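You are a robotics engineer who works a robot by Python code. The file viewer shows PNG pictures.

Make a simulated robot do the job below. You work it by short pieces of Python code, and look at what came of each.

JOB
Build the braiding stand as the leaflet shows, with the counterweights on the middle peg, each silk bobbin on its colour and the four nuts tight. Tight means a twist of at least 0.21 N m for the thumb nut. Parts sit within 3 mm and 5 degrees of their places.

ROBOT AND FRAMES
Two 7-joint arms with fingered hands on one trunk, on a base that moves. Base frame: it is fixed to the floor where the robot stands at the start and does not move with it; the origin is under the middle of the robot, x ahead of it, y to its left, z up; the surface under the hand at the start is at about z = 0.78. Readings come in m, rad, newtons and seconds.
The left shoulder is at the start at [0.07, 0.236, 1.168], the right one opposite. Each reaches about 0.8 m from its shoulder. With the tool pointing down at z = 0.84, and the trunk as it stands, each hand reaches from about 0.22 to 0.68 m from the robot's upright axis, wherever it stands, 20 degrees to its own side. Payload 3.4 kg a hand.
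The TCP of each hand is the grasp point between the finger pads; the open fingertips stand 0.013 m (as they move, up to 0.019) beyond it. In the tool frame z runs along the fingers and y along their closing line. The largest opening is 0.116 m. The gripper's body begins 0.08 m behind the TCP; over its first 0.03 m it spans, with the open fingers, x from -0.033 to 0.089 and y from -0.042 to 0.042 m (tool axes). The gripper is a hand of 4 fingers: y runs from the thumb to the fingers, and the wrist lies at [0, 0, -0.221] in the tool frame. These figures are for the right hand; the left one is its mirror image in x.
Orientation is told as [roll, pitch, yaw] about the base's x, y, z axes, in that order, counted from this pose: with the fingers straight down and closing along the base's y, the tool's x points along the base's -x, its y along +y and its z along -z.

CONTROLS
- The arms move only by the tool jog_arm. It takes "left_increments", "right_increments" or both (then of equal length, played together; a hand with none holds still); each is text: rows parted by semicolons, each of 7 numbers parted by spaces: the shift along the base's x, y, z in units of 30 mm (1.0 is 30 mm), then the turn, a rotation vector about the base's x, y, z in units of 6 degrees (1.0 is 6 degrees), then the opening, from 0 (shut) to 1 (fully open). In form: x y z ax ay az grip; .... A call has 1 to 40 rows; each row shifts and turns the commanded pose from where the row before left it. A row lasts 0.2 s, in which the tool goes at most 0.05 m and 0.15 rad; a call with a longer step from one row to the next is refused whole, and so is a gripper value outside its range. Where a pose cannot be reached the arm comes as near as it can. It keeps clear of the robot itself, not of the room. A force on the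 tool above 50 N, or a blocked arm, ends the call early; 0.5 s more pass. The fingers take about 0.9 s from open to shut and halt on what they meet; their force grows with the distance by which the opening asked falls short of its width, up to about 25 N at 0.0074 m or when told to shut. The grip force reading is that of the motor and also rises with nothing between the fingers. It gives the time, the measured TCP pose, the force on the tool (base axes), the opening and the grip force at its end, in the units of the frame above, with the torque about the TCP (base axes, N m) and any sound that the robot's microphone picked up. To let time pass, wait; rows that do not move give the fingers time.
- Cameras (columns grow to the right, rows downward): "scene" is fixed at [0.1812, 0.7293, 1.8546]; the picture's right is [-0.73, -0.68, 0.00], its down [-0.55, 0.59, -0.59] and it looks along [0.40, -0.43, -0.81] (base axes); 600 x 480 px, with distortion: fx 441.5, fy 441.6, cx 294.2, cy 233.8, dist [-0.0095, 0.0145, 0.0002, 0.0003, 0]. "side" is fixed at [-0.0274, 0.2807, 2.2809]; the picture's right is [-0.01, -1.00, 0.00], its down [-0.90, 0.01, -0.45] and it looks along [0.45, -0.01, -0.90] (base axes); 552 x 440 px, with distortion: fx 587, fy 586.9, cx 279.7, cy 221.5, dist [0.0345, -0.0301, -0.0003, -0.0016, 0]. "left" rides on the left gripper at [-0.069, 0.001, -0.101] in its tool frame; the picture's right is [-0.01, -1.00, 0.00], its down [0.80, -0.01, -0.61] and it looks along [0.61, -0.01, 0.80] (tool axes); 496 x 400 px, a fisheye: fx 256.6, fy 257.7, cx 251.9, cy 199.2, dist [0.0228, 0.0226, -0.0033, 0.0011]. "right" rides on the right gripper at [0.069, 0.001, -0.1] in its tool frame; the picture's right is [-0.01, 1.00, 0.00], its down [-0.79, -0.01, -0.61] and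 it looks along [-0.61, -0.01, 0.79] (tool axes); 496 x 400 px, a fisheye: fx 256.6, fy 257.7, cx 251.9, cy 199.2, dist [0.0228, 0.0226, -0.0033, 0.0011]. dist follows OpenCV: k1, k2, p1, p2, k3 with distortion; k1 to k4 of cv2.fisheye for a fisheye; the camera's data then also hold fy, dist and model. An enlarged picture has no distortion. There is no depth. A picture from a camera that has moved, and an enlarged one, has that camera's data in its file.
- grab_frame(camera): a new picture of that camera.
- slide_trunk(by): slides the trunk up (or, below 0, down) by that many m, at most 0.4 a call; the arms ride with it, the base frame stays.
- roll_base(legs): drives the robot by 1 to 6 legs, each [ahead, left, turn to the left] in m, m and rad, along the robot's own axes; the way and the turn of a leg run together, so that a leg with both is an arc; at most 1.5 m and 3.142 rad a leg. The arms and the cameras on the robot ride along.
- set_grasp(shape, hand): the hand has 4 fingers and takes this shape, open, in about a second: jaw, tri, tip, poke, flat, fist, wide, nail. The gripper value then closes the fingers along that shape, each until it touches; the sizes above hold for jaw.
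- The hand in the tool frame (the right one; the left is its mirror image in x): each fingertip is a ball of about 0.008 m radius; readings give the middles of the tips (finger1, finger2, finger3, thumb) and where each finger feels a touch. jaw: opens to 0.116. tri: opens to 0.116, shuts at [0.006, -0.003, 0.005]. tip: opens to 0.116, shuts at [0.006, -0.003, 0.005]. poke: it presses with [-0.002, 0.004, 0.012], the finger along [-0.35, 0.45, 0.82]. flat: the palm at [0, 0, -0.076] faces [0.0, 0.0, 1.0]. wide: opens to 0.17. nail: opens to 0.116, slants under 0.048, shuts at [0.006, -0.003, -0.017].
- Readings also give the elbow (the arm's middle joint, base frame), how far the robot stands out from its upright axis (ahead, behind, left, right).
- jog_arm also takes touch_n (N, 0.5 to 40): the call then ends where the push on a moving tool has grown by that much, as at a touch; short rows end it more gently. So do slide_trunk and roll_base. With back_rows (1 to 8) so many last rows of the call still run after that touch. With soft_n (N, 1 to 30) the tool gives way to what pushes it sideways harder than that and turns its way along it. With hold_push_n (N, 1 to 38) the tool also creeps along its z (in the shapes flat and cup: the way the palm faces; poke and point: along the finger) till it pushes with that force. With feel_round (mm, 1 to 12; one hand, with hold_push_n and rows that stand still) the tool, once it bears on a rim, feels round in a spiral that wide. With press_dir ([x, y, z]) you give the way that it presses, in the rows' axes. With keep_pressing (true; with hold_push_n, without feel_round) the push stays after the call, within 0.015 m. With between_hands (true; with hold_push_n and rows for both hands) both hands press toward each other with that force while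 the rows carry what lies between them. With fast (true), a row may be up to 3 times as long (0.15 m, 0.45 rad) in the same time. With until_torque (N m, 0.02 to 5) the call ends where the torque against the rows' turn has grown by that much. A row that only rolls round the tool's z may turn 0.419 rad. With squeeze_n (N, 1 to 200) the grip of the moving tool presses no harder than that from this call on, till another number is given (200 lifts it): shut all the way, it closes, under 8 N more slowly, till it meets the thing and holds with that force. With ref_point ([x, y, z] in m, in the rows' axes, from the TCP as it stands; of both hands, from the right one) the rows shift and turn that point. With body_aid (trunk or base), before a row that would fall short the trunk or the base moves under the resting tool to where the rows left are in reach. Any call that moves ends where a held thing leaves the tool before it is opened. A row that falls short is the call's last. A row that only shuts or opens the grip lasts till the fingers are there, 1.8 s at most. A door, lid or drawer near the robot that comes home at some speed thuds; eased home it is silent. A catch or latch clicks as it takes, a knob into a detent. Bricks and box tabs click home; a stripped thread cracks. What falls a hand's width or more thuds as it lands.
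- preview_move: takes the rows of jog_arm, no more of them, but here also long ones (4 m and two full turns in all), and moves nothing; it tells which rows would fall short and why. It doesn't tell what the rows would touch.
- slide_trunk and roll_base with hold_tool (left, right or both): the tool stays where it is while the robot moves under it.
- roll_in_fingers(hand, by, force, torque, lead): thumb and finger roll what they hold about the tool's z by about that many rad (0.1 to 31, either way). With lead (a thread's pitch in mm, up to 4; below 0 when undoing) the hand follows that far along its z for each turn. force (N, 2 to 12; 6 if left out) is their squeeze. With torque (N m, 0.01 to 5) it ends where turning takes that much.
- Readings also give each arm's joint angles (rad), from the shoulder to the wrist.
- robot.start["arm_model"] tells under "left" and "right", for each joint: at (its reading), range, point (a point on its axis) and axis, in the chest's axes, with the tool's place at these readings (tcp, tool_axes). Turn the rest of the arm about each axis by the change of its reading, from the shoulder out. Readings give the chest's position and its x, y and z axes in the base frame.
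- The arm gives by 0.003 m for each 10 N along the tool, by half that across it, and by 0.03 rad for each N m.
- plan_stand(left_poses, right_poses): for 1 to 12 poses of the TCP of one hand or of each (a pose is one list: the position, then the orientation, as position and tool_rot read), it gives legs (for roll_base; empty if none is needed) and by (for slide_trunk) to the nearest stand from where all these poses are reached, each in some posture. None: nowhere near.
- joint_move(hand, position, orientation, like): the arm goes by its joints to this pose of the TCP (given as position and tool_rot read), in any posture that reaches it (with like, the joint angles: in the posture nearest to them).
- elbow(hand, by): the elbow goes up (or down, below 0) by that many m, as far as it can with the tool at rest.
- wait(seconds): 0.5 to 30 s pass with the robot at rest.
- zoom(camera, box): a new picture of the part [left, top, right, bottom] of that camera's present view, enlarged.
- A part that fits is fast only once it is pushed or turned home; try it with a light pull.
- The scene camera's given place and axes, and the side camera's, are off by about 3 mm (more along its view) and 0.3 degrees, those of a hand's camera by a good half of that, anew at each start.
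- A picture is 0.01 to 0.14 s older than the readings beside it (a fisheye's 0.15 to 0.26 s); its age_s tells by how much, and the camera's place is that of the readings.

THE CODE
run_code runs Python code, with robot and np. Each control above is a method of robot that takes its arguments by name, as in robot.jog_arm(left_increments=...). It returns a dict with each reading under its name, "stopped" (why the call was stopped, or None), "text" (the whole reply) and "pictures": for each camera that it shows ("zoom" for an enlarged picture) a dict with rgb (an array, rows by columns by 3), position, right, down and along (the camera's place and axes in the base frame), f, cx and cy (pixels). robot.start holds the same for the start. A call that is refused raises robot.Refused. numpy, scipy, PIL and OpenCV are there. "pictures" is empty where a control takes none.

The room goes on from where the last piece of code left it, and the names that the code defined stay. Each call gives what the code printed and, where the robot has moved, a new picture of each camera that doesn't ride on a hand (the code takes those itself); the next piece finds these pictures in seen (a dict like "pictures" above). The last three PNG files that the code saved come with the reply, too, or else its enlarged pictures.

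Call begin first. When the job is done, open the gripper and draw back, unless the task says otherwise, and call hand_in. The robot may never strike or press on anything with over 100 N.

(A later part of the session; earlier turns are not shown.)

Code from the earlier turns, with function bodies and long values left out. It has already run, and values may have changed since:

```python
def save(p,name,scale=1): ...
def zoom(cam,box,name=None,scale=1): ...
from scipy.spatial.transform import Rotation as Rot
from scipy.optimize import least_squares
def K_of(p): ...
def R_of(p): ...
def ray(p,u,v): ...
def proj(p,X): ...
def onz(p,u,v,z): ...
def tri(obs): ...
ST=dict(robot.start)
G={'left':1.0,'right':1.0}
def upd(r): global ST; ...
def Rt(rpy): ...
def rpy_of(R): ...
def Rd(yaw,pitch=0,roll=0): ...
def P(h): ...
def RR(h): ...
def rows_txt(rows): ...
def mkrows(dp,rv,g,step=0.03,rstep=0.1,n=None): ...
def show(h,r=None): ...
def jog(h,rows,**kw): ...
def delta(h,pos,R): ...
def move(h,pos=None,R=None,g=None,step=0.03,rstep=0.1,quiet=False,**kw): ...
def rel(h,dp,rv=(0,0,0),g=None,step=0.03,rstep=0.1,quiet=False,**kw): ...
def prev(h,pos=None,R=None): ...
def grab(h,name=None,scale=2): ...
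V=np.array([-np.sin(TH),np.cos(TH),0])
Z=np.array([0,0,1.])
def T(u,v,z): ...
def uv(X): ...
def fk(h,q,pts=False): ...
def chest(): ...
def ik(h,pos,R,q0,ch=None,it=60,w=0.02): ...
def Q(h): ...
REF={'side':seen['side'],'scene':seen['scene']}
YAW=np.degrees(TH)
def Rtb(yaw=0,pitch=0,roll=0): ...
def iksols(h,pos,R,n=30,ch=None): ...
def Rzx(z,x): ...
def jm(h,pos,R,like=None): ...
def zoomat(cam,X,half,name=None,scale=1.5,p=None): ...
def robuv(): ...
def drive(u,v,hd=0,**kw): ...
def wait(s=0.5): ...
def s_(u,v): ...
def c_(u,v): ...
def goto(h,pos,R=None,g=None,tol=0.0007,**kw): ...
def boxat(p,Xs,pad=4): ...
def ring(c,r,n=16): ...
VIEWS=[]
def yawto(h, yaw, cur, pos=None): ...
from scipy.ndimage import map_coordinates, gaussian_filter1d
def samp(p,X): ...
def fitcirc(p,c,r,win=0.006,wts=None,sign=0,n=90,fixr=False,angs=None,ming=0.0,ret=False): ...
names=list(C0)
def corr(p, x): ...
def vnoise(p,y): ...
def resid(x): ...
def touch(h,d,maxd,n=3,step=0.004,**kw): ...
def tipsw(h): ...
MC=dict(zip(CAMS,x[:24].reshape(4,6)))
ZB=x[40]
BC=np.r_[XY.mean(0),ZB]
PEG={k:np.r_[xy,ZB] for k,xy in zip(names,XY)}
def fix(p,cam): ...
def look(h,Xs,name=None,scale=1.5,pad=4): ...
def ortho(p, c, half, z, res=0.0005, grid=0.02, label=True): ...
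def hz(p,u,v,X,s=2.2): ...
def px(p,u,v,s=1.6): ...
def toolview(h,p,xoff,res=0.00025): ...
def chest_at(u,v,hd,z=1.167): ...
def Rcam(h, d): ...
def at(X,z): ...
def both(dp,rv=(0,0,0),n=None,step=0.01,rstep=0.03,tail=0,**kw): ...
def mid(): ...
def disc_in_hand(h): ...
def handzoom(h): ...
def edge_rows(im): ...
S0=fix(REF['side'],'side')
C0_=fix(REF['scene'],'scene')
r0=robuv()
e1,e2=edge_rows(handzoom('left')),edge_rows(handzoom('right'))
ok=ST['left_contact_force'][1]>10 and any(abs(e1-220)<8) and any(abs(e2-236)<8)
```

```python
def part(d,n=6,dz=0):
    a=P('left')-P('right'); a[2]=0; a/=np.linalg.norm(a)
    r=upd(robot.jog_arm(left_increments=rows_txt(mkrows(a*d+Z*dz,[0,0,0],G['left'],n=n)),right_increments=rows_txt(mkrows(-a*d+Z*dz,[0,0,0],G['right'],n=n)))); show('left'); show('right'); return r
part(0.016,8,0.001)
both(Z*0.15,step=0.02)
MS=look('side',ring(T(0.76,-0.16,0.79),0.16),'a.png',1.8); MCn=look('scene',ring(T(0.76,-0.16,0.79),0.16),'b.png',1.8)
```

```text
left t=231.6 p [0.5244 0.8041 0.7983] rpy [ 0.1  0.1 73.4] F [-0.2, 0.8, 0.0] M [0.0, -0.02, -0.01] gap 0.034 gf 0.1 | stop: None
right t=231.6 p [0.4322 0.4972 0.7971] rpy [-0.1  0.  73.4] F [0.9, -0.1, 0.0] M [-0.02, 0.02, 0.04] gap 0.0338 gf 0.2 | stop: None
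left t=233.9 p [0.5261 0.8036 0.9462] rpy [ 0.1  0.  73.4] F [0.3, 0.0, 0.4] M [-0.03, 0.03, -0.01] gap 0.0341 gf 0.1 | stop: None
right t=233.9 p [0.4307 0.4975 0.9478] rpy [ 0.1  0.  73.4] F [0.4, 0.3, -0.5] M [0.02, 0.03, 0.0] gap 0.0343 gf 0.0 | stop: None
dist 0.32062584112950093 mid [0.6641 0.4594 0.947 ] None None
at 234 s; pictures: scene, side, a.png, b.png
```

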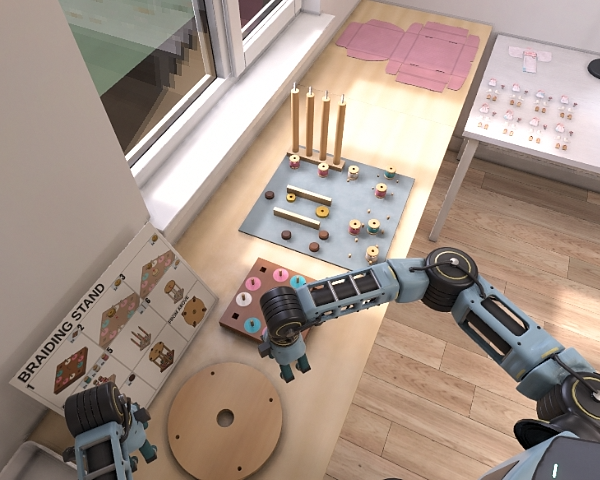

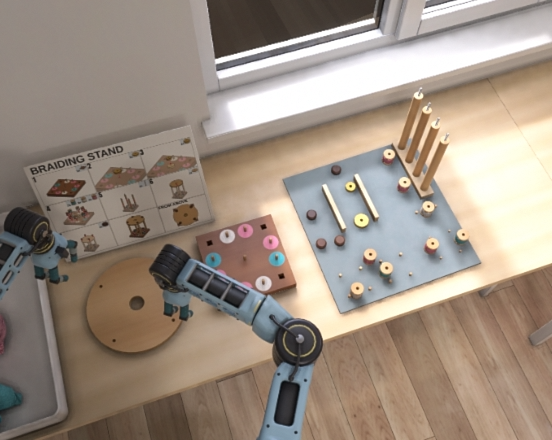

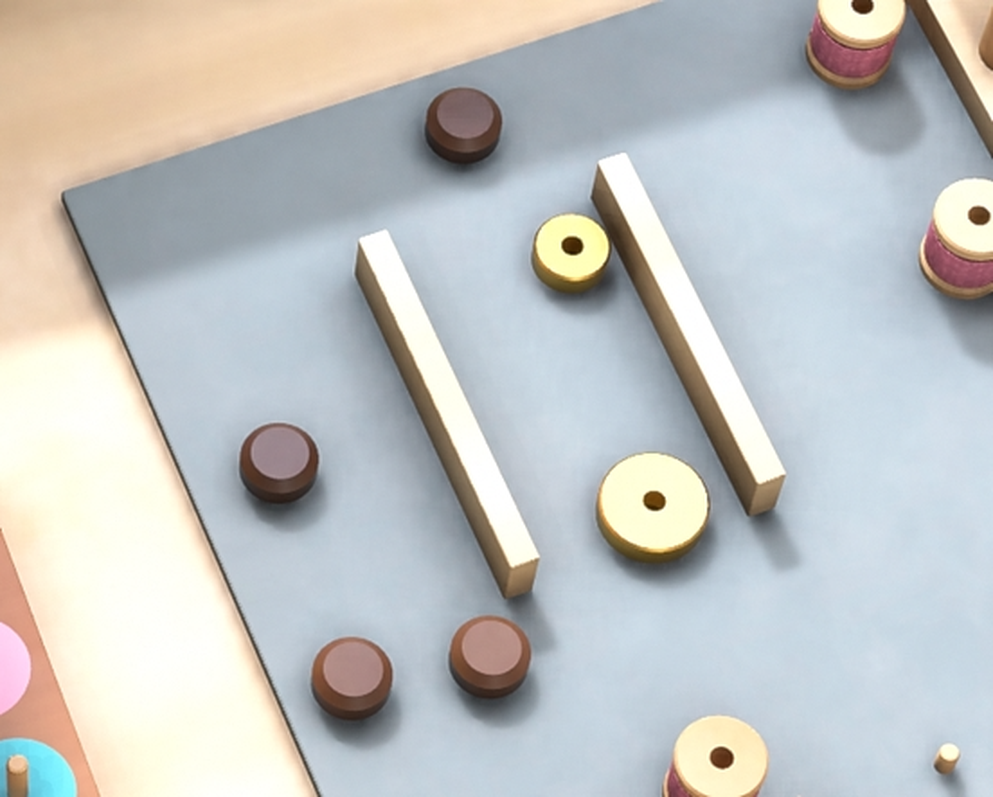

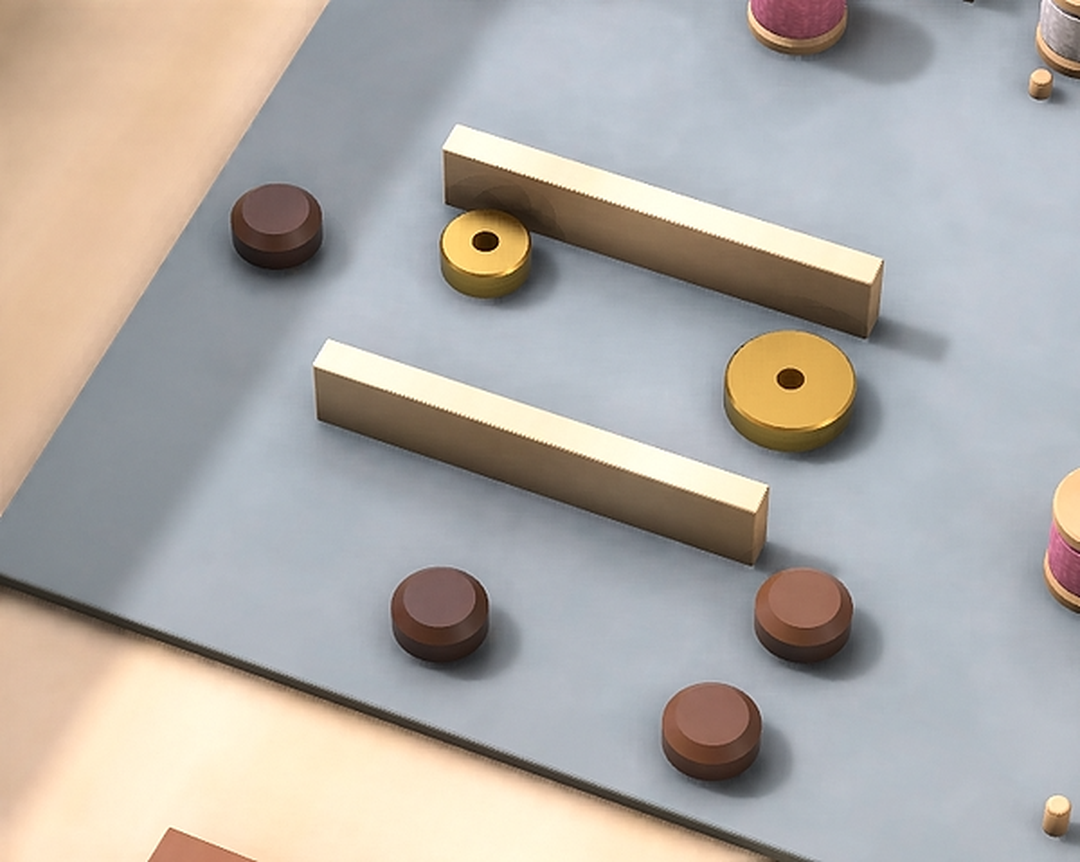

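```python
def t2(a,b): return tri([px(MS,*a,1.8),px(MCn,*b,1.8)])
OBJ={}
for k,a,b,r0 in [('Wbig',(654,500),(790,378),0.021),('Wsmall',(572,245),(485,240),0.015),('nut1',(352,667),(712,714),0.01),('nut2',(491,646),(804,598),0.01),('nut3',(280,453),(440,596),0.01),('nut4',(464,116),(277,209),0.01)]:
    X,rs=t2(a,b); OBJ[k]=X; o=fitcirc(MS,X,r0,0.002); oh=fitcirc(MS,X,0.0042,0.0015) if k[0]=='W' else None
    print(k,uv(X),rs,o and o[1:],oh and oh[1:])
for a,b in [((358,238),(314,364)),((387,230),(329,340)),((511,568),(756,513)),((538,558),(769,486)),((598,161),(443,149)),((626,153),(458,125)),((757,485),(871,285)),((784,475),(883,259)),((505,599),(753,565))]: print(uv(t2(a,b)[0]))
save(ortho(MS,(0.76,-0.17),0.13,0.799,0.0003,0.02),'a.png')
```

```text
Wbig [ 0.6885 -0.1932  0.8014] [0.0001 0.0001] (np.float64(0.01999917986012027), np.float64(1.0)) (np.float64(0.004196672247710445), np.float64(1.0))
Wsmall [ 0.8008 -0.207   0.8016] [0.0001 0.0001] (np.float64(0.01401657487055686), np.float64(1.0)) (np.float64(0.004207267171387907), np.float64(1.0))
nut1 [ 0.6605 -0.06    0.8063] [0.0003 0.0003] (np.float64(0.010986253865841338), np.float64(1.0)) None
nut2 [ 0.6515 -0.1115  0.8055] [0.0003 0.0003] (np.float64(0.010988919907355841), np.float64(1.0)) None
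nut3 [ 0.7526 -0.0673  0.8058] [0.0001 0.0001] (np.float64(0.01101557100256305), np.float64(1.0)) None
nut4 [ 0.8666 -0.1884  0.8061] [0. 0.] (np.float64(0.010991016021952273), np.float64(0.8111111111111111)) None
[ 0.8229 -0.1258  0.8179]
[ 0.8237 -0.1382  0.8156]
[ 0.6742 -0.1277  0.8166]
[ 0.6743 -0.1384  0.8173]
[ 0.8245 -0.2263  0.8159]
[ 0.8244 -0.238   0.8157]
[ 0.675  -0.227   0.8167]
[ 0.6752 -0.2379  0.8177]
[ 0.6742 -0.128   0.7897]
at 234 s; pictures: a.png
```

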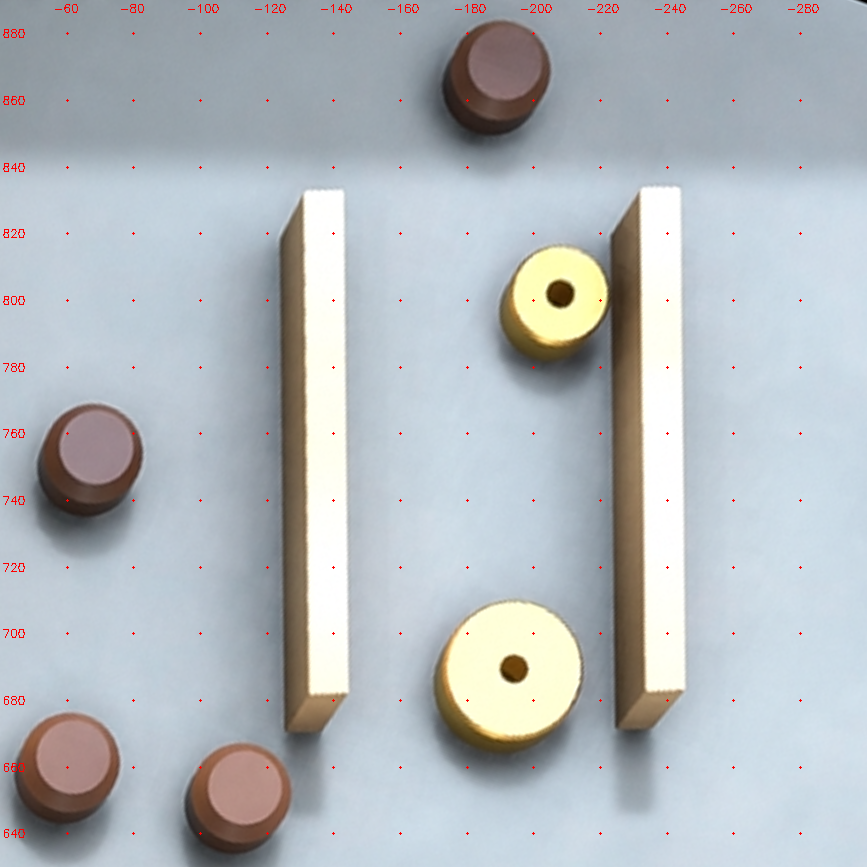

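```python
def robT(a,l,z):
    x,y,hd=ST['robot x, y, heading']; return np.array([x+a*np.cos(hd)-l*np.sin(hd),y+a*np.sin(hd)+l*np.cos(hd),z])
move('left',robT(0.33,0.30,1.0),Rtb(-18),rstep=0.14)
move('right',robT(0.40,-0.2,1.0),Rtb(180-18),rstep=0.14)
drive(0.12,0.12,0); drive(0.205,0.12,0)
Wb=OBJ['Wbig']
Rw=Rcam('right',V)   # closing along u, camera on the left
goto('right',at(Wb,0.86),Rw,g=0.5,rstep=0.14); wait()
p=look('right',ring(Wb,0.05),'a.png')
o=fitcirc(p,Wb,0.02,0.002); print(uv(o[0]),o[1:]); o=fitcirc(p,Wb,0.0042,0.002); print(uv(o[0]),o[1:]); print(Q('right'))
```

```text
left t=236.6 p [0.2417 0.8514 1.0057] rpy [ 0.1 -0.2  0.9] F [-0.7, 0.3, 0.7] M [-0.01, 0.02, 0.0] gap 0.0341 gf 0.0 | stop: None
right t=240.0 p [0.321  0.3523 1.0007] rpy [  -0.1    0.1 -178.9] F [-0.8, 0.5, 0.2] M [0.0, 0.01, 0.0] gap 0.0343 gf 0.1 | stop: None
robot [0.1245 0.1284 0.2514] None
robot [0.207  0.1187 0.1941] None
right t=250.1 p [0.7125 0.0422 0.8621] rpy [ -0.5  -0.1 -71.1] F [-1.4, 0.2, 0.0] M [-0.01, 0.04, 0.01] gap 0.0576 gf 0.0 | stop: None
[ 0.6874 -0.1929  0.8014] (np.float64(0.020548696186550107), np.float64(0.9111111111111111))
[ 0.6874 -0.1936  0.8014] (np.float64(0.004430364872157308), np.float64(1.0))
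[ 1.281  1.072 -1.475  1.677 -1.724  1.435 -2.527]
at 251 s; pictures: scene, side, a.png
```

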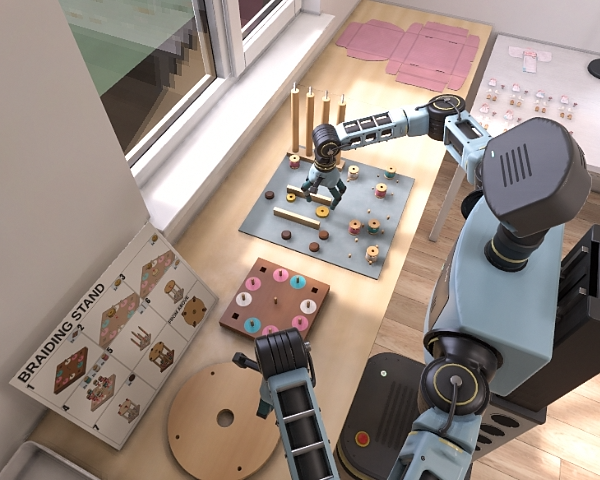

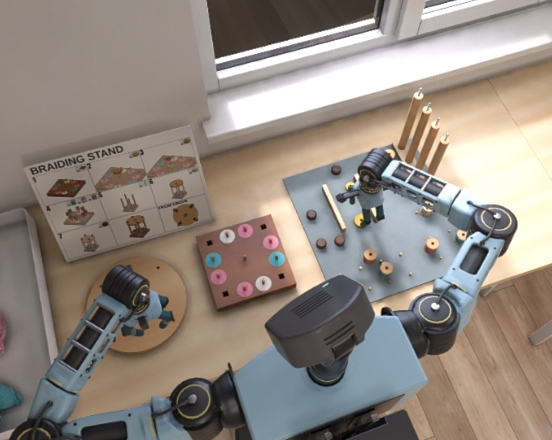

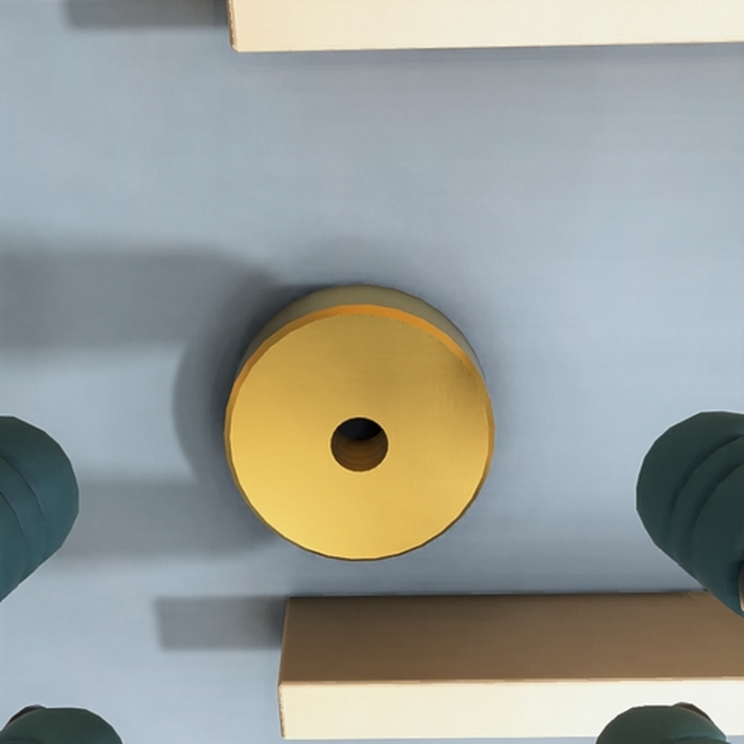

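```python
def still(h,n=4,**kw):
    r=jog(h,[[0]*6+[G[h]]]*n,**kw); return np.array(r.get(h+'_mean force',r[h+'_contact_force']))
def setg(h,g,**kw): return jog(h,[[0]*6+[g]],**kw)
def probe(h,zmin,dz=0.001,f=1.5,v=True):
    # step down until the mean force rises
    f0=still(h)[2]
    for i in range(60):
        r=jog(h,[[0,0,-dz/0.03,0,0,0,G[h]]]+[[0]*6+[G[h]]]*3); F=np.array(r[h+'_mean force'])
        if v: print('  z %.4f'%P(h)[2],F)
        if F[2]-f0>f or P(h)[2]<zmin or r['stopped']: break
    return F[2]-f0>f
Wb=T(0.688,-0.1932,0.8014)
setg('right',0.4)
goto('right',at(Wb,0.83),Rw)
goto('right',at(Wb,0.807),Rw,step=0.005,touch_n=5)
probe('right',0.799); print(ST.get('right_touch'))
```

```text
right t=253.6 p [0.713  0.0414 0.8305] rpy [  0.    0.1 -71. ] F [-0.3, 0.3, 0.0] M [0.0, 0.03, 0.01] gap 0.0458 gf 0.1 | stop: None
right t=256.3 p [0.7144 0.0407 0.8071] rpy [  0.    0.4 -70.8] F [0.6, 0.1, -0.1] M [-0.02, 0.0, -0.03] gap 0.0458 gf 0.1 | stop: None
  z 0.8071 [ 0.08 -0.22  0.11]
  z 0.8062 [-0.18  0.05 -0.21]
  z 0.8058 [ 0.    0.16 -0.11]
  z 0.8040 [-0.07 -0.14 -0.14]
  z 0.8040 [-0.05 -0.25  0.06]
  z 0.8021 [-0.01  0.08 -0.14]
  z 0.8011 [-0.21  0.38  1.43]
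  z 0.8010 [-0.7   0.58  3.48]
[[0.0165, 0.0342, 0.014], [-0.0216, 0.0337, 0.013], [-0.0198, -0.0338, 0.0145], [0.0162, -0.0342, 0.0144]]
at 265 s; pictures: scene, side
```

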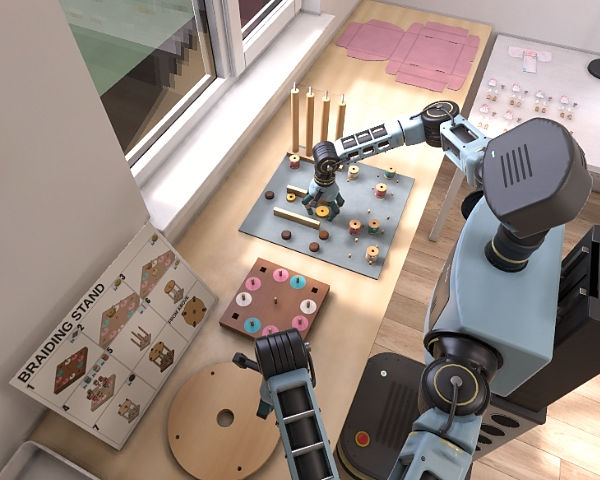

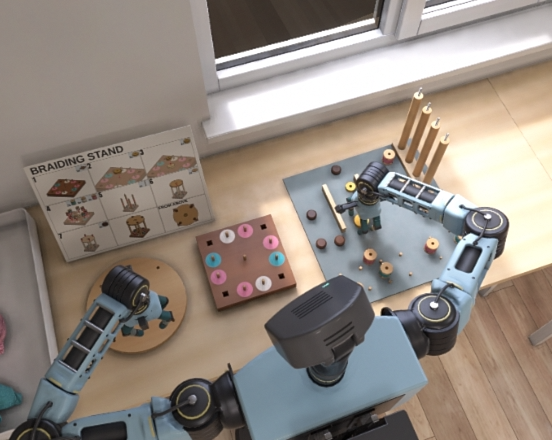

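```python
rel('right',Z*0.002)
r=setg('right',0.15,squeeze_n=14); show('right'); print(ST.get('right_touch'),ST['right_fingertips'])
rel('right',Z*0.012,step=0.004); print(still('right'))
rel('right',Z*0.05,step=0.012); print(still('right'),ST.get('right_touch'))
def toolcam(p):
    # the same picture, with its camera given in the tool frame
    q=dict(p); Rm=p['Rt']; q['position']=Rm.T@(p['position']-p['tcp'])
    for k in('right','down','along'): q[k]=Rm.T@p[k]
    return q
def inhand(h,ztop,rr,name=None,half=0.03,win=0.003,c0=(0,0)):
    W=P(h)+(ring([c0[0],c0[1],ztop],half))@RR(h).T
    p=look(h,W,name); q=toolcam(p); out=[]
    for r_ in rr:
        o=fitcirc(q,[c0[0],c0[1],ztop],r_,win); out.append(o); print('  in hand r=%.4f:'%r_,o and (o[0]*1000,round(o[1]*1000,2),round(o[2],2)))
    return p,out
p,o=inhand('right',0.0005,[0.0044,0.020],'a.png')
```

```text
right t=265.5 p [0.7148 0.037  0.8024] rpy [  0.    0.4 -70.8] F [0.3, 0.2, 0.1] M [-0.01, 0.01, -0.01] gap 0.047 gf 0.0 | stop: None
right t=266.7 p [0.7148 0.0372 0.802 ] rpy [  0.    0.4 -70.8] F [-0.6, 0.0, -0.6] M [0.0, 0.0, 0.02] gap 0.0257 gf 9.7 | stop: None
[[0.0152, 0.0148, 0.0043], [-0.0157, 0.013, 0.0036], [-0.0144, -0.0136, 0.0029], [0.0147, -0.0149, 0.0042]] [[0.0194, 0.0186, 0.0042], [-0.0191, 0.0174, 0.0039], [-0.0193, -0.0171, 0.0026], [0.0186, -0.0193, 0.0036]]
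right t=267.9 p [0.7137 0.0403 0.8142] rpy [  0.    0.4 -70.8] F [0.4, 0.2, -0.7] M [0.0, -0.02, 0.02] gap 0.0258 gf 13.8 | stop: None
[-0.2   0.15 -1.32]
right t=270.3 p [0.7144 0.041  0.8643] rpy [  0.    0.4 -70.8] F [0.5, 0.1, -1.0] M [0.01, 0.03, 0.02] gap 0.0259 gf 13.8 | stop: None
[-0.04 -0.1  -0.98] [[0.0144, 0.0148, 0.0038], [-0.0146, 0.0132, 0.0038], [-0.0147, -0.013, 0.0027], [0.0147, -0.0133, 0.0031]]
  in hand r=0.0044: (array([1.8228, 1.0579, 0.5   ]), np.float64(4.45), np.float64(1.0))
  in hand r=0.0200: (array([1.709, 1.09 , 0.5  ]), np.float64(19.97), np.float64(0.6))
at 271 s; pictures: scene, side, a.png
```

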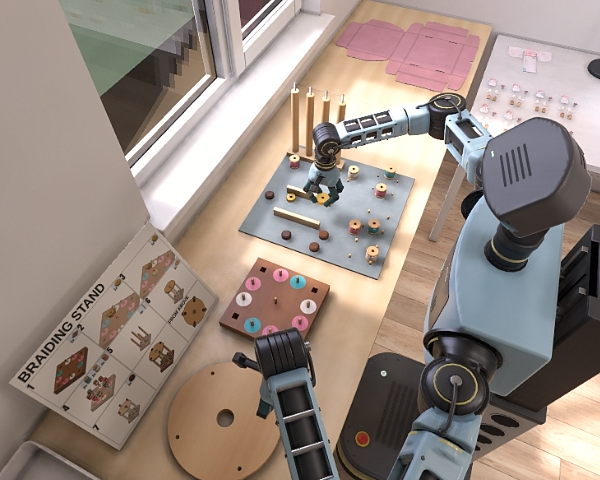

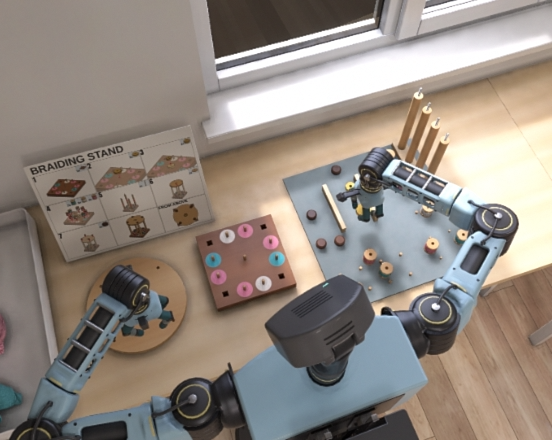

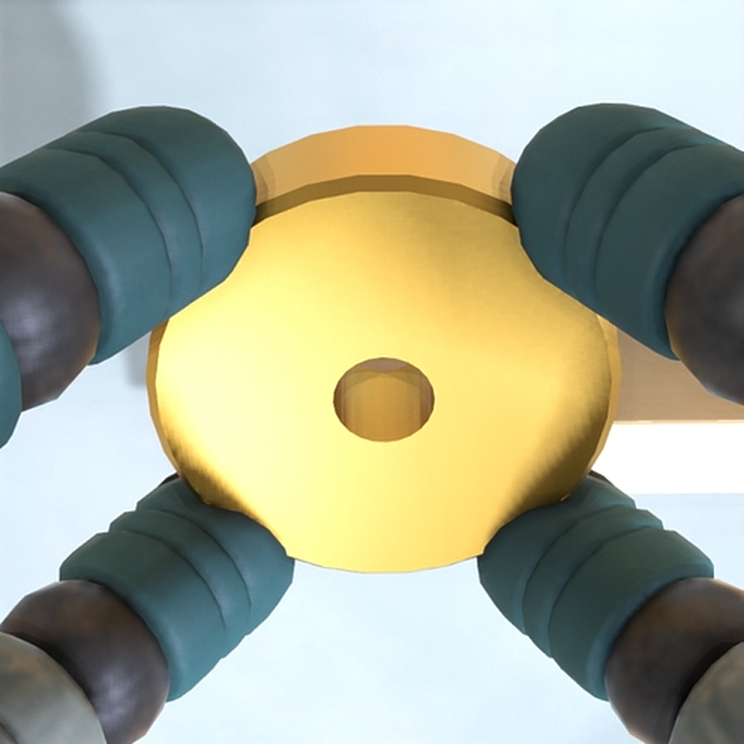

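```python
# plate frame from the eight circles
nom={'pinkFR':(0.082,-0.026),'whiteF':(0.082,0.026),'tealL':(0.026,0.082),'pinkL':(-0.026,0.082),'pinkN':(-0.082,0.026),'whiteN':(-0.082,-0.026),'tealR':(-0.026,-0.082),'pinkR':(0.026,-0.082)}
A_=np.array([nom[k] for k in names]); B_=np.array([PEG[k][:2]-BC[:2] for k in names])
BA=np.arctan2((A_[:,0]*B_[:,1]-A_[:,1]*B_[:,0]).sum(),(A_*B_).sum()); RB=Rot.from_rotvec(Z*BA).as_matrix()
print(np.degrees(BA)-YAW, np.abs(B_@RB[:2,:2]-A_).max())
def Bp(a,b,z=0): return BC+RB@np.array([a,b,z])
def base_model(skip=()):
    Pm=[];N=[];S=[]
    for k in names:
        if k in skip: continue
        for a in np.linspace(0,2*np.pi,48,endpoint=False):
            n=np.array([np.cos(a),np.sin(a),0]); Pm.append(PEG[k]+0.021*n); N.append(n); S.append(0)
    for n in [(1,0),(0,1),(-1,0),(0,-1)]:
        n3=np.array([n[0],n[1],0.]); t=np.array([-n[1],n[0],0.])
        for sa in(-1,1):
            for sb_ in(-1,1):
                for s in np.linspace(-0.005,0.005,6): Pm.append(Bp(sa*0.0778,sb_*0.0778)+RB@(n3*SOCK/2+t*s)); N.append(RB@n3); S.append(1)
    return np.array(Pm),np.array(N),np.array(S)
SOCK=0.0152
def cammove(p,y,c):
    q=dict(p); Rm=Rot.from_rotvec(y[3:]).as_matrix(); q['position']=c+y[:3]+Rm@(p['position']-c)
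    for k in('right','down','along'): q[k]=Rm@p[k]
    return q
def edges(p,Pm,N,w):
    rs=np.linspace(-w,w,41); v,ok=samp(p,Pm[:,None,:]+N[:,None,:]*rs[None,:,None]); d=rs[1]-rs[0]
    g=gaussian_filter1d(v,max(1,0.0003/d),axis=1,order=1,mode='nearest')/d*0.001; return rs,g,ok.all(1),v
def locate(ps,c=None,wins=(0.005,0.002,0.001),skip=(),v=True):
    ps=ps if isinstance(ps,list) else [ps]
    Pm,N,S=base_model(skip); c=BC if c is None else c; y=np.zeros(6)
    for w in wins:
        obs=[]
        for p in ps:
            q=cammove(p,y,c); rs,g,ok,vv=edges(q,Pm,N,w)
            s=np.where(S[:,None]==0,-g[...,2],g.sum(2)/3)
            k=s[:,2:-2].argmax(1)+2; i=np.arange(len(k)); y0,y1,y2=s[i,k-1],s[i,k],s[i,k+1]
            re=rs[k]+np.clip(0.5*(y0-y2)/np.minimum(y0-2*y1+y2,-1e-9),-1,1)*(rs[1]-rs[0])
            out=vv[:,-1]; brown=(out[:,0]>out[:,1]*1.15)&(out[:,1]>out[:,2]*0.95)
            good=ok&(y1>12)&brown&(k>2)&(k<38)
            E=Pm[good]+N[good]*re[good,None]; D=(E-q['position'])@R_of(q).T
            obs.append((p,D,Pm[good],N[good]))
        def f(y):
            o=[]
            for p,D,Pg,Ng in obs:
                q=cammove(p,y,c); d=D@R_of(q); X=q['position']+d*((ZB-q['position'][2])/d[:,2])[:,None]; o.append(((X-Pg)*Ng).sum(1)/0.00025)
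            return np.concatenate(o)
        def ff(y):
            r=f(y); sc=max(1,w/0.001); r=np.sign(r)*sc*np.sqrt(np.log1p((r/sc)**2))
            return np.r_[r,y/np.array([.003,.003,.001,.003,.003,.01])]
        y=least_squares(ff,y,x_scale=0.001).x
    r=f(y)
    if v: print('  locate: n',len(r),'inl',(np.abs(r)<1.5).sum(),'y',np.round(y*1000,2))
    return y,c
def mapped(X,yc):
    y,c=yc; return c+y[:3]+Rot.from_rotvec(y[3:]).apply(np.array(X)-c)
HOLD=np.array([0.0018,0.00107,0.0005])   # top of hole, tool frame
Rw=Rd(-71,0.3,0)
move('right',at(Wb,0.89),Rw)
Rp=Rcam('right',V)
def tcpfor(X,R,off): return np.array(X)-R@off
goto('right',tcpfor(at(BC,0.835+0.014+0.004),Rp,HOLD),Rp,step=0.02); wait()
def wide(h):
    z=fix(zoom(h,[90,5,410,325]),h); z['tcp']=P(h); z['Rt']=RR(h); f=fix(grab(h),h); f['tcp']=P(h); f['Rt']=RR(h); return z,f
z_,f_=wide('right'); save(f_,'a.png',2)
for pp in(z_,f_):
    yc=locate(pp); X=mapped(P('right')+RR('right')@HOLD,yc); print((uv(X)-uv(BC))*1000)
p,o=inhand('right',0.0005,[0.0044,0.020])
```

```text
-1.0577130835473092 0.00010588962801291041
right t=271.8 p [0.7135 0.0407 0.8909] rpy [  0.    0.3 -71.2] F [0.3, 0.2, -0.6] M [0.05, 0.02, -0.02] gap 0.0259 gf 13.9 | stop: None
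right t=278.6 p [0.5935 0.3654 0.853 ] rpy [  0.2   0.2 -71.1] F [0.0, 0.0, -1.3] M [-0.02, -0.02, 0.0] gap 0.0254 gf 13.8 | stop: None
  locate: n 305 inl 287 y [-0.85 -1.94  0.63  2.    0.99 -0.23]
[-2.025  -1.5829 43.6506]
  locate: n 284 inl 261 y [-0.63 -1.98  0.77  2.34  1.1   0.2 ]
[-1.831  -1.7011 43.794 ]
  in hand r=0.0044: (array([2.1311, 1.1384, 0.5   ]), np.float64(4.49), np.float64(1.0))
  in hand r=0.0200: (array([2.0678, 1.1637, 0.5   ]), np.float64(20.12), np.float64(0.69))
at 279 s; pictures: scene, side, a.png
```

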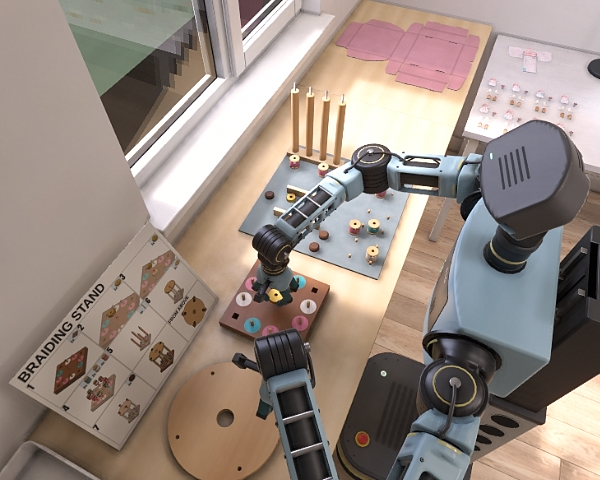

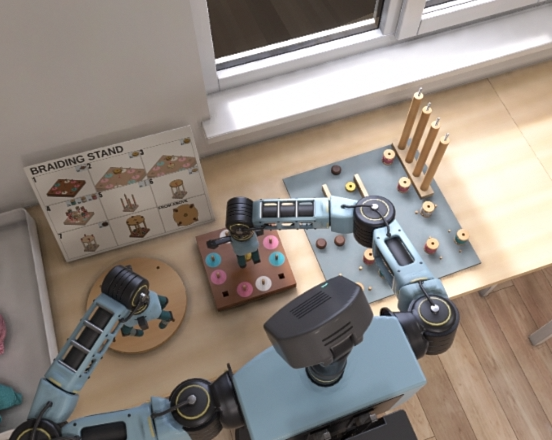

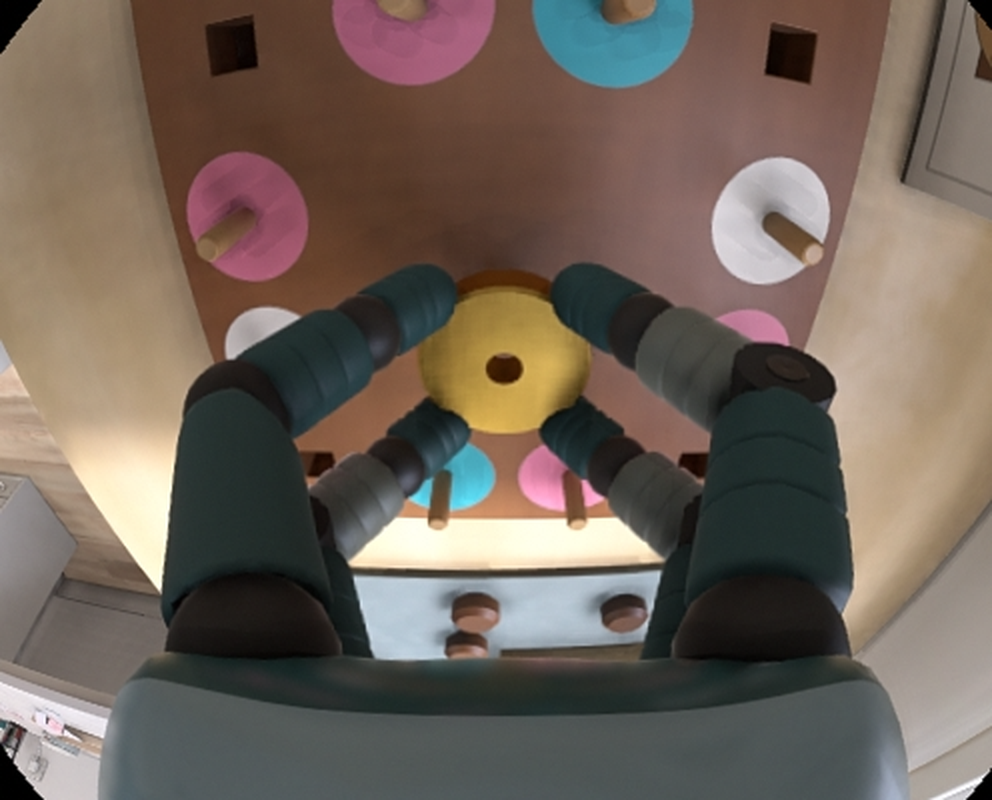

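```python
for v_ in VIEWS[10:]:
    q=toolcam(v_); print(q['position']*1000,q['along'],q['right'])
r=robot.grab_frame(camera='right'); print([k for k in r if k!='pictures'][:8], r.get('right_position'),P('right'))
Xw=P('right')+RR('right')@HOLD
a=look('side',ring(Xw,0.05),'a.png',1.3); b=look('scene',ring(Xw,0.05),'b.png',1.3)
for pp in(a,b):
    o=fitcirc(pp,Xw,0.0044,0.003); print(o and (uv(o[0])-uv(BC))*1000,o and o[1:])
```

```text
[ 67.7948   1.5849 -98.8256] [-0.6058 -0.0065  0.7956] [-0.0103  1.      0.0003]
[ 69.5566   1.4708 -99.3052] [-0.6061 -0.0045  0.7954] [-0.0078  1.     -0.0003]
[  68.0384    1.8944 -100.634 ] [-0.6072 -0.0047  0.7945] [-0.0085  1.     -0.0006]
[  68.5341   -0.0389 -100.6641] [-0.6068 -0.0047  0.7948] [-0.0089  0.9999 -0.0009]
[ 68.6504   0.7392 -99.4872] [-0.6074 -0.0069  0.7943] [-0.0097  1.      0.0011]
[ 66.3235   1.8485 -98.4945] [-0.6066 -0.0051  0.7951] [-0.008   1.      0.0003]
[  67.9628    1.2384 -100.761 ] [-0.6046 -0.0046  0.7965] [-0.0094  1.     -0.0014]
[ 68.5663   0.8373 -98.3601] [-0.6064 -0.0049  0.7952] [-0.0084  1.     -0.0003]
[ 69.1004   0.1244 -99.9938] [-0.6071 -0.0059  0.7946] [-0.0079  1.      0.0014]
[ 69.7465   0.3574 -99.0602] [-0.6085 -0.0066  0.7936] [-0.009   1.      0.0013]
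['stopped', 'text', 'taken'] None [0.5936 0.3654 0.853 ]
[-1.3214 -2.1389 43.0219] (np.float64(0.004244488870955651), np.float64(0.7555555555555555))
[-1.7741 -1.2256 43.0219] (np.float64(0.004445071800403513), np.float64(1.0))
at 279 s; pictures: a.png, b.png
```

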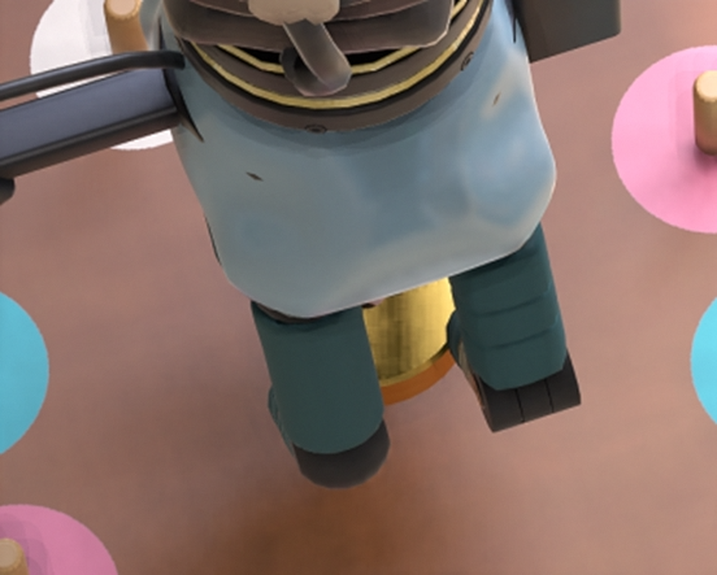

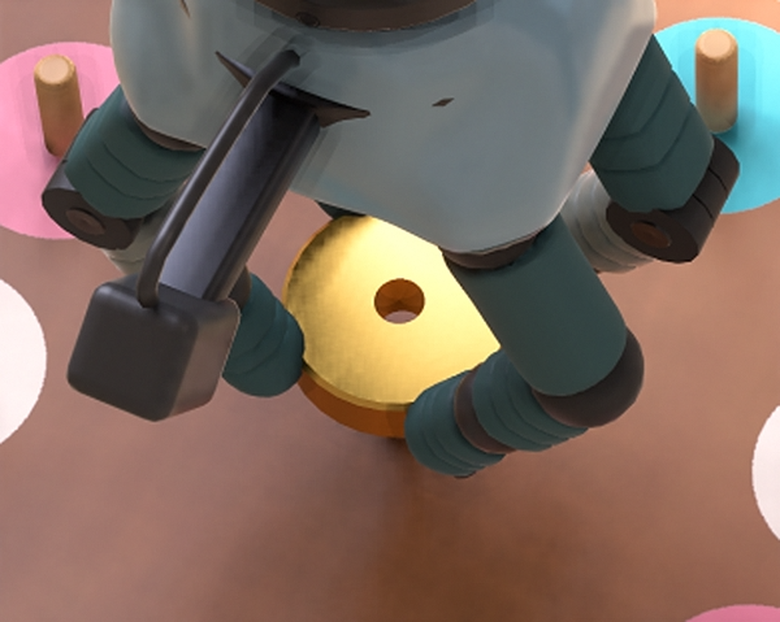

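```python
CT={}
for h in('left','right'):
    qs=[toolcam(corr(v_,MC[h])) for v_ in VIEWS if v_['hand']==h]
    CT[h]=(np.mean([q['position'] for q in qs],0),Rot.from_matrix([R_of(q).T for q in qs]).mean().as_matrix()); print(h,CT[h][0]*1000,CT[h][1].T)
def setcam(p,pos,Rm):
    q=dict(p); q['position']=np.array(pos); q['right'],q['down'],q['along']=np.array(Rm).T; return q
def toolcam(p): return setcam(p,*CT[p['hand']])
def toolpose(q):
    t,Rc=CT[q['hand']]; Rm=R_of(q).T@Rc.T; return q['position']-Rm@t,Rm
def truepose(h,skip=(),name=None,v=True):
    z=fix(zoom(h,[90,5,410,325]),h); f=fix(grab(h),h); f=setcam(f,z['position'],R_of(z).T)
    if name: save(f,name,2)
    y,c=locate([z,f],skip=skip,v=v); q=cammove(z,y,c); return toolpose(q)+(q,cammove(f,y,c))
# filtered pose estimate
EST={h:[P(h),RR(h)] for h in('left','right')}
def P(h): return EST[h][0].copy()
def RR(h): return EST[h][1].copy()
def Pm_(h): return np.array(ST[h+'_position'],float)
def Rm_(h): return Rt(ST[h+'_tool_rot'])
def upd(r,pred=None):
    global ST
    if 'left_position' not in r: return r
    ST=r
    for h in('left','right'):
        p0,R0_=EST[h]
        if pred and h in pred: p0=p0+pred[h][0]; R0_=pred[h][1]@R0_
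        e=Pm_(h)-p0; er=Rot.from_matrix(Rm_(h)@R0_.T).as_rotvec()
        k=0.25 if (pred and h in pred) else 0.1
        kp=k if np.linalg.norm(e)<0.0035 else 1.0; kr=k if np.linalg.norm(er)<0.012 else 1.0
        EST[h]=[p0+kp*e,Rot.from_rotvec(kr*er).as_matrix()@R0_]
    return r
def rowsum(rows):
    dp=np.sum([r[:3] for r in rows],0)*0.03; Rm=np.eye(3)
    for r in rows: Rm=Rot.from_rotvec(np.radians(np.array(r[3:6])*6)).as_matrix()@Rm
    return dp,Rm
def jog(h,rows,**kw):
    r=robot.jog_arm(**{h+'_increments':rows_txt(rows)},**kw); G[h]=rows[-1][6]
    upd(r,{h:rowsum(rows)})
    if r['stopped'] or 'hold_push_n' in kw: EST[h]=[Pm_(h),Rm_(h)]
    return r
def goto(h,pos,R=None,g=None,tol=0.0012,**kw):
    r=move(h,pos,R,g,quiet=True,**kw)
    for i in range(2):
        if r['stopped']: break
        dp,rv=delta(h,pos,R)
        if np.linalg.norm(dp)<tol and np.linalg.norm(rv)<0.005: break
        if np.linalg.norm(dp)>0.02: print('far short'); break
        r=move(h,pos,R,g,quiet=True)
    show(h); return r
def inhand(h,ztop,rr,name=None,half=0.03,win=0.003,c0=(0,0)):
    f=toolcam(fix(grab(h),h)); q=toolcam(fix(zoom(h,boxat(f,ring([c0[0],c0[1],ztop],half)),name,1.5),h)); out=[]
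    for r_ in rr:
        o=fitcirc(q,[c0[0],c0[1],ztop],r_,win); out.append(o); print('  in hand r=%.4f:'%r_,o and (o[0]*1000,round(o[1]*1000,2),round(o[2],2)))
    return q,out
q,o=inhand('right',0.0005,[0.0044,0.020]); HOLD=o[0][0]
def align(h,off,target,tol=0.0004,n=5,skip=(),dz=None):
    for i in range(n):
        wait(0.5); tp,Rm,_,_=truepose(h,skip,v=(i==0)); EST[h]=[tp,Rm]
        e=np.array(target)-(tp+Rm@off); print('  err (u,v,z) mm',np.round(uv(e)*1000,2),'rpy',np.round(np.degrees(rpy_of(Rm)),2))
        if np.linalg.norm(e[:2])<tol and abs(e[2])<0.001: return True
        if np.linalg.norm(e)>0.008: print('  too large'); return False
        if i<n-1: rel(h,e*[1,1,1 if abs(e[2])>0.001 else 0],quiet=True)
    return False
align('right',HOLD+[0,0,0.014],at(BC,0.838))
```

```text
left [-66.2287  -0.2479 -99.3625] [[-0.0097 -1.      0.0001]
 [ 0.7943 -0.0077 -0.6074]
 [ 0.6074 -0.0058  0.7944]]
right [  68.904     0.3574 -100.6567] [[-0.0074  1.      0.0007]
 [-0.7963 -0.0055 -0.6049]
 [-0.6048 -0.005   0.7963]]
  in hand r=0.0044: (array([ 0.712 , -0.0511,  0.5   ]), np.float64(4.48), np.float64(1.0))
  in hand r=0.0200: (array([ 0.6611, -0.0438,  0.5   ]), np.float64(20.06), np.float64(0.68))
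  locate: n 586 inl 537 y [-0.76 -1.95  0.71  1.94  0.72  0.01]
  err (u,v,z) mm [ 1.81  1.11 -1.37] rpy [  0.36   0.19 -71.15]
  err (u,v,z) mm [ 0.06  0.4  -0.14] rpy [  0.33   0.21 -71.15]
  err (u,v,z) mm [ 0.05  0.44 -0.17] rpy [  0.35   0.2  -71.15]
  err (u,v,z) mm [-0.1  -0.15 -1.12] rpy [  0.33   0.15 -71.15]
  err (u,v,z) mm [-1.12  0.45  0.13] rpy [  0.31   0.19 -71.15]
at 285 s; pictures: scene, side, 336_zoom.png, 340_zoom.png, 344_zoom.png
```

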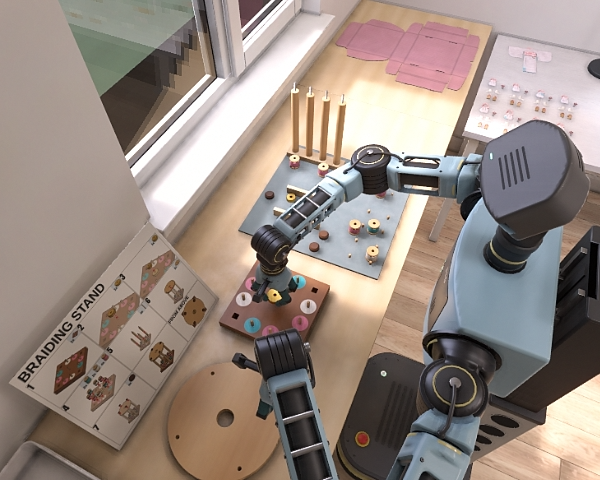

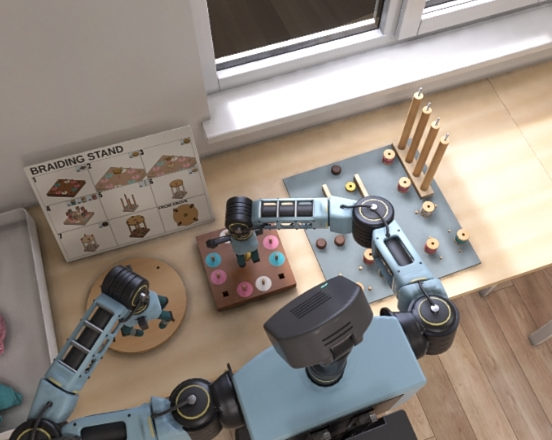

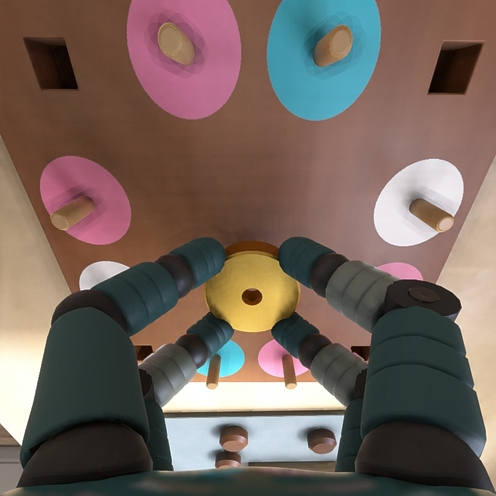

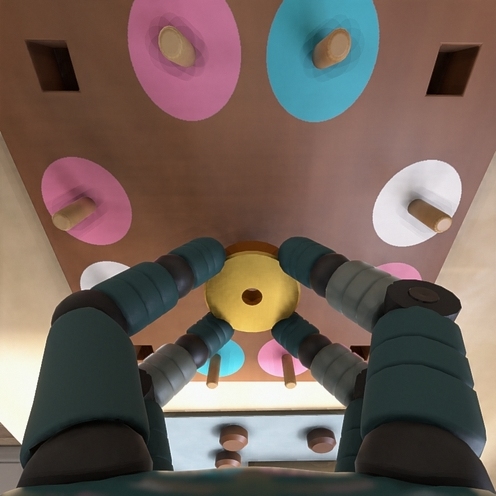

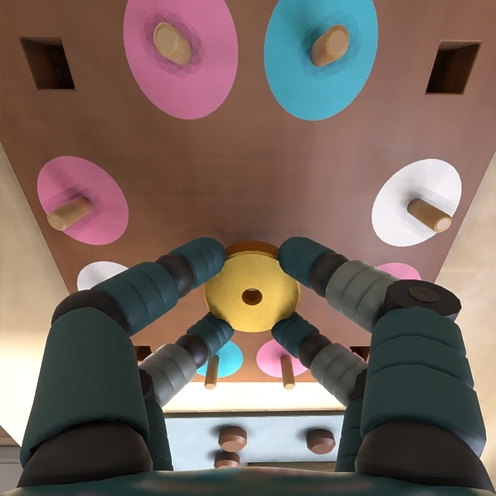

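```python
def align(h,off,target,tol=0.0006,n=5,skip=(),ztol=0.0018):
    for i in range(n):
        wait(0.5); tp,Rm,_,_=truepose(h,skip,v=(i==0)); EST[h]=[tp,Rm]
        e=np.array(target)-(tp+Rm@off); print('  err (u,v,z) mm',np.round(uv(e)*1000,2),'rpy',np.round(np.degrees(rpy_of(Rm)),2))
        if np.linalg.norm(e[:2])<tol and abs(e[2])<ztol: return True
        if np.linalg.norm(e)>0.008: print('  too large'); return False
        if i<n-1: rel(h,e*[1,1,1 if abs(e[2])>ztol else 0],quiet=True)
    return False
def where(h,off,target,skip=(),name=None):
    tp,Rm,_,_=truepose(h,skip,name,v=False); EST[h]=[tp,Rm]; e=(tp+Rm@off)-np.array(target); print('  off (u,v,z) mm',np.round(uv(e)*1000,2)); return e
BOT=HOLD+[0,0,0.014]
if align('right',BOT,at(BC,0.838)):
    touch('right',-Z,0.012,4,0.002); print(still('right')); where('right',BOT,BC,name='a.png')
```

```text
locate: n 580 inl 535 y [-0.07  0.18  0.28  1.38  0.09 -0.05]
  err (u,v,z) mm [-1.15  0.47  0.12] rpy [  0.3    0.19 -71.16]
  err (u,v,z) mm [-0.36  0.36  0.21] rpy [  0.31   0.18 -71.16]
right t=288.6 p [0.5938 0.3665 0.8401] rpy [  0.3   0.2 -71.2] F [2.0, 0.8, -0.8] M [0.06, 0.0, -0.01] gap 0.0249 gf 13.4 | stop: None
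[ 2.27  0.75 -0.43]
  off (u,v,z) mm [-0.49  0.03 16.19]
at 290 s; pictures: scene, side, a.png
```

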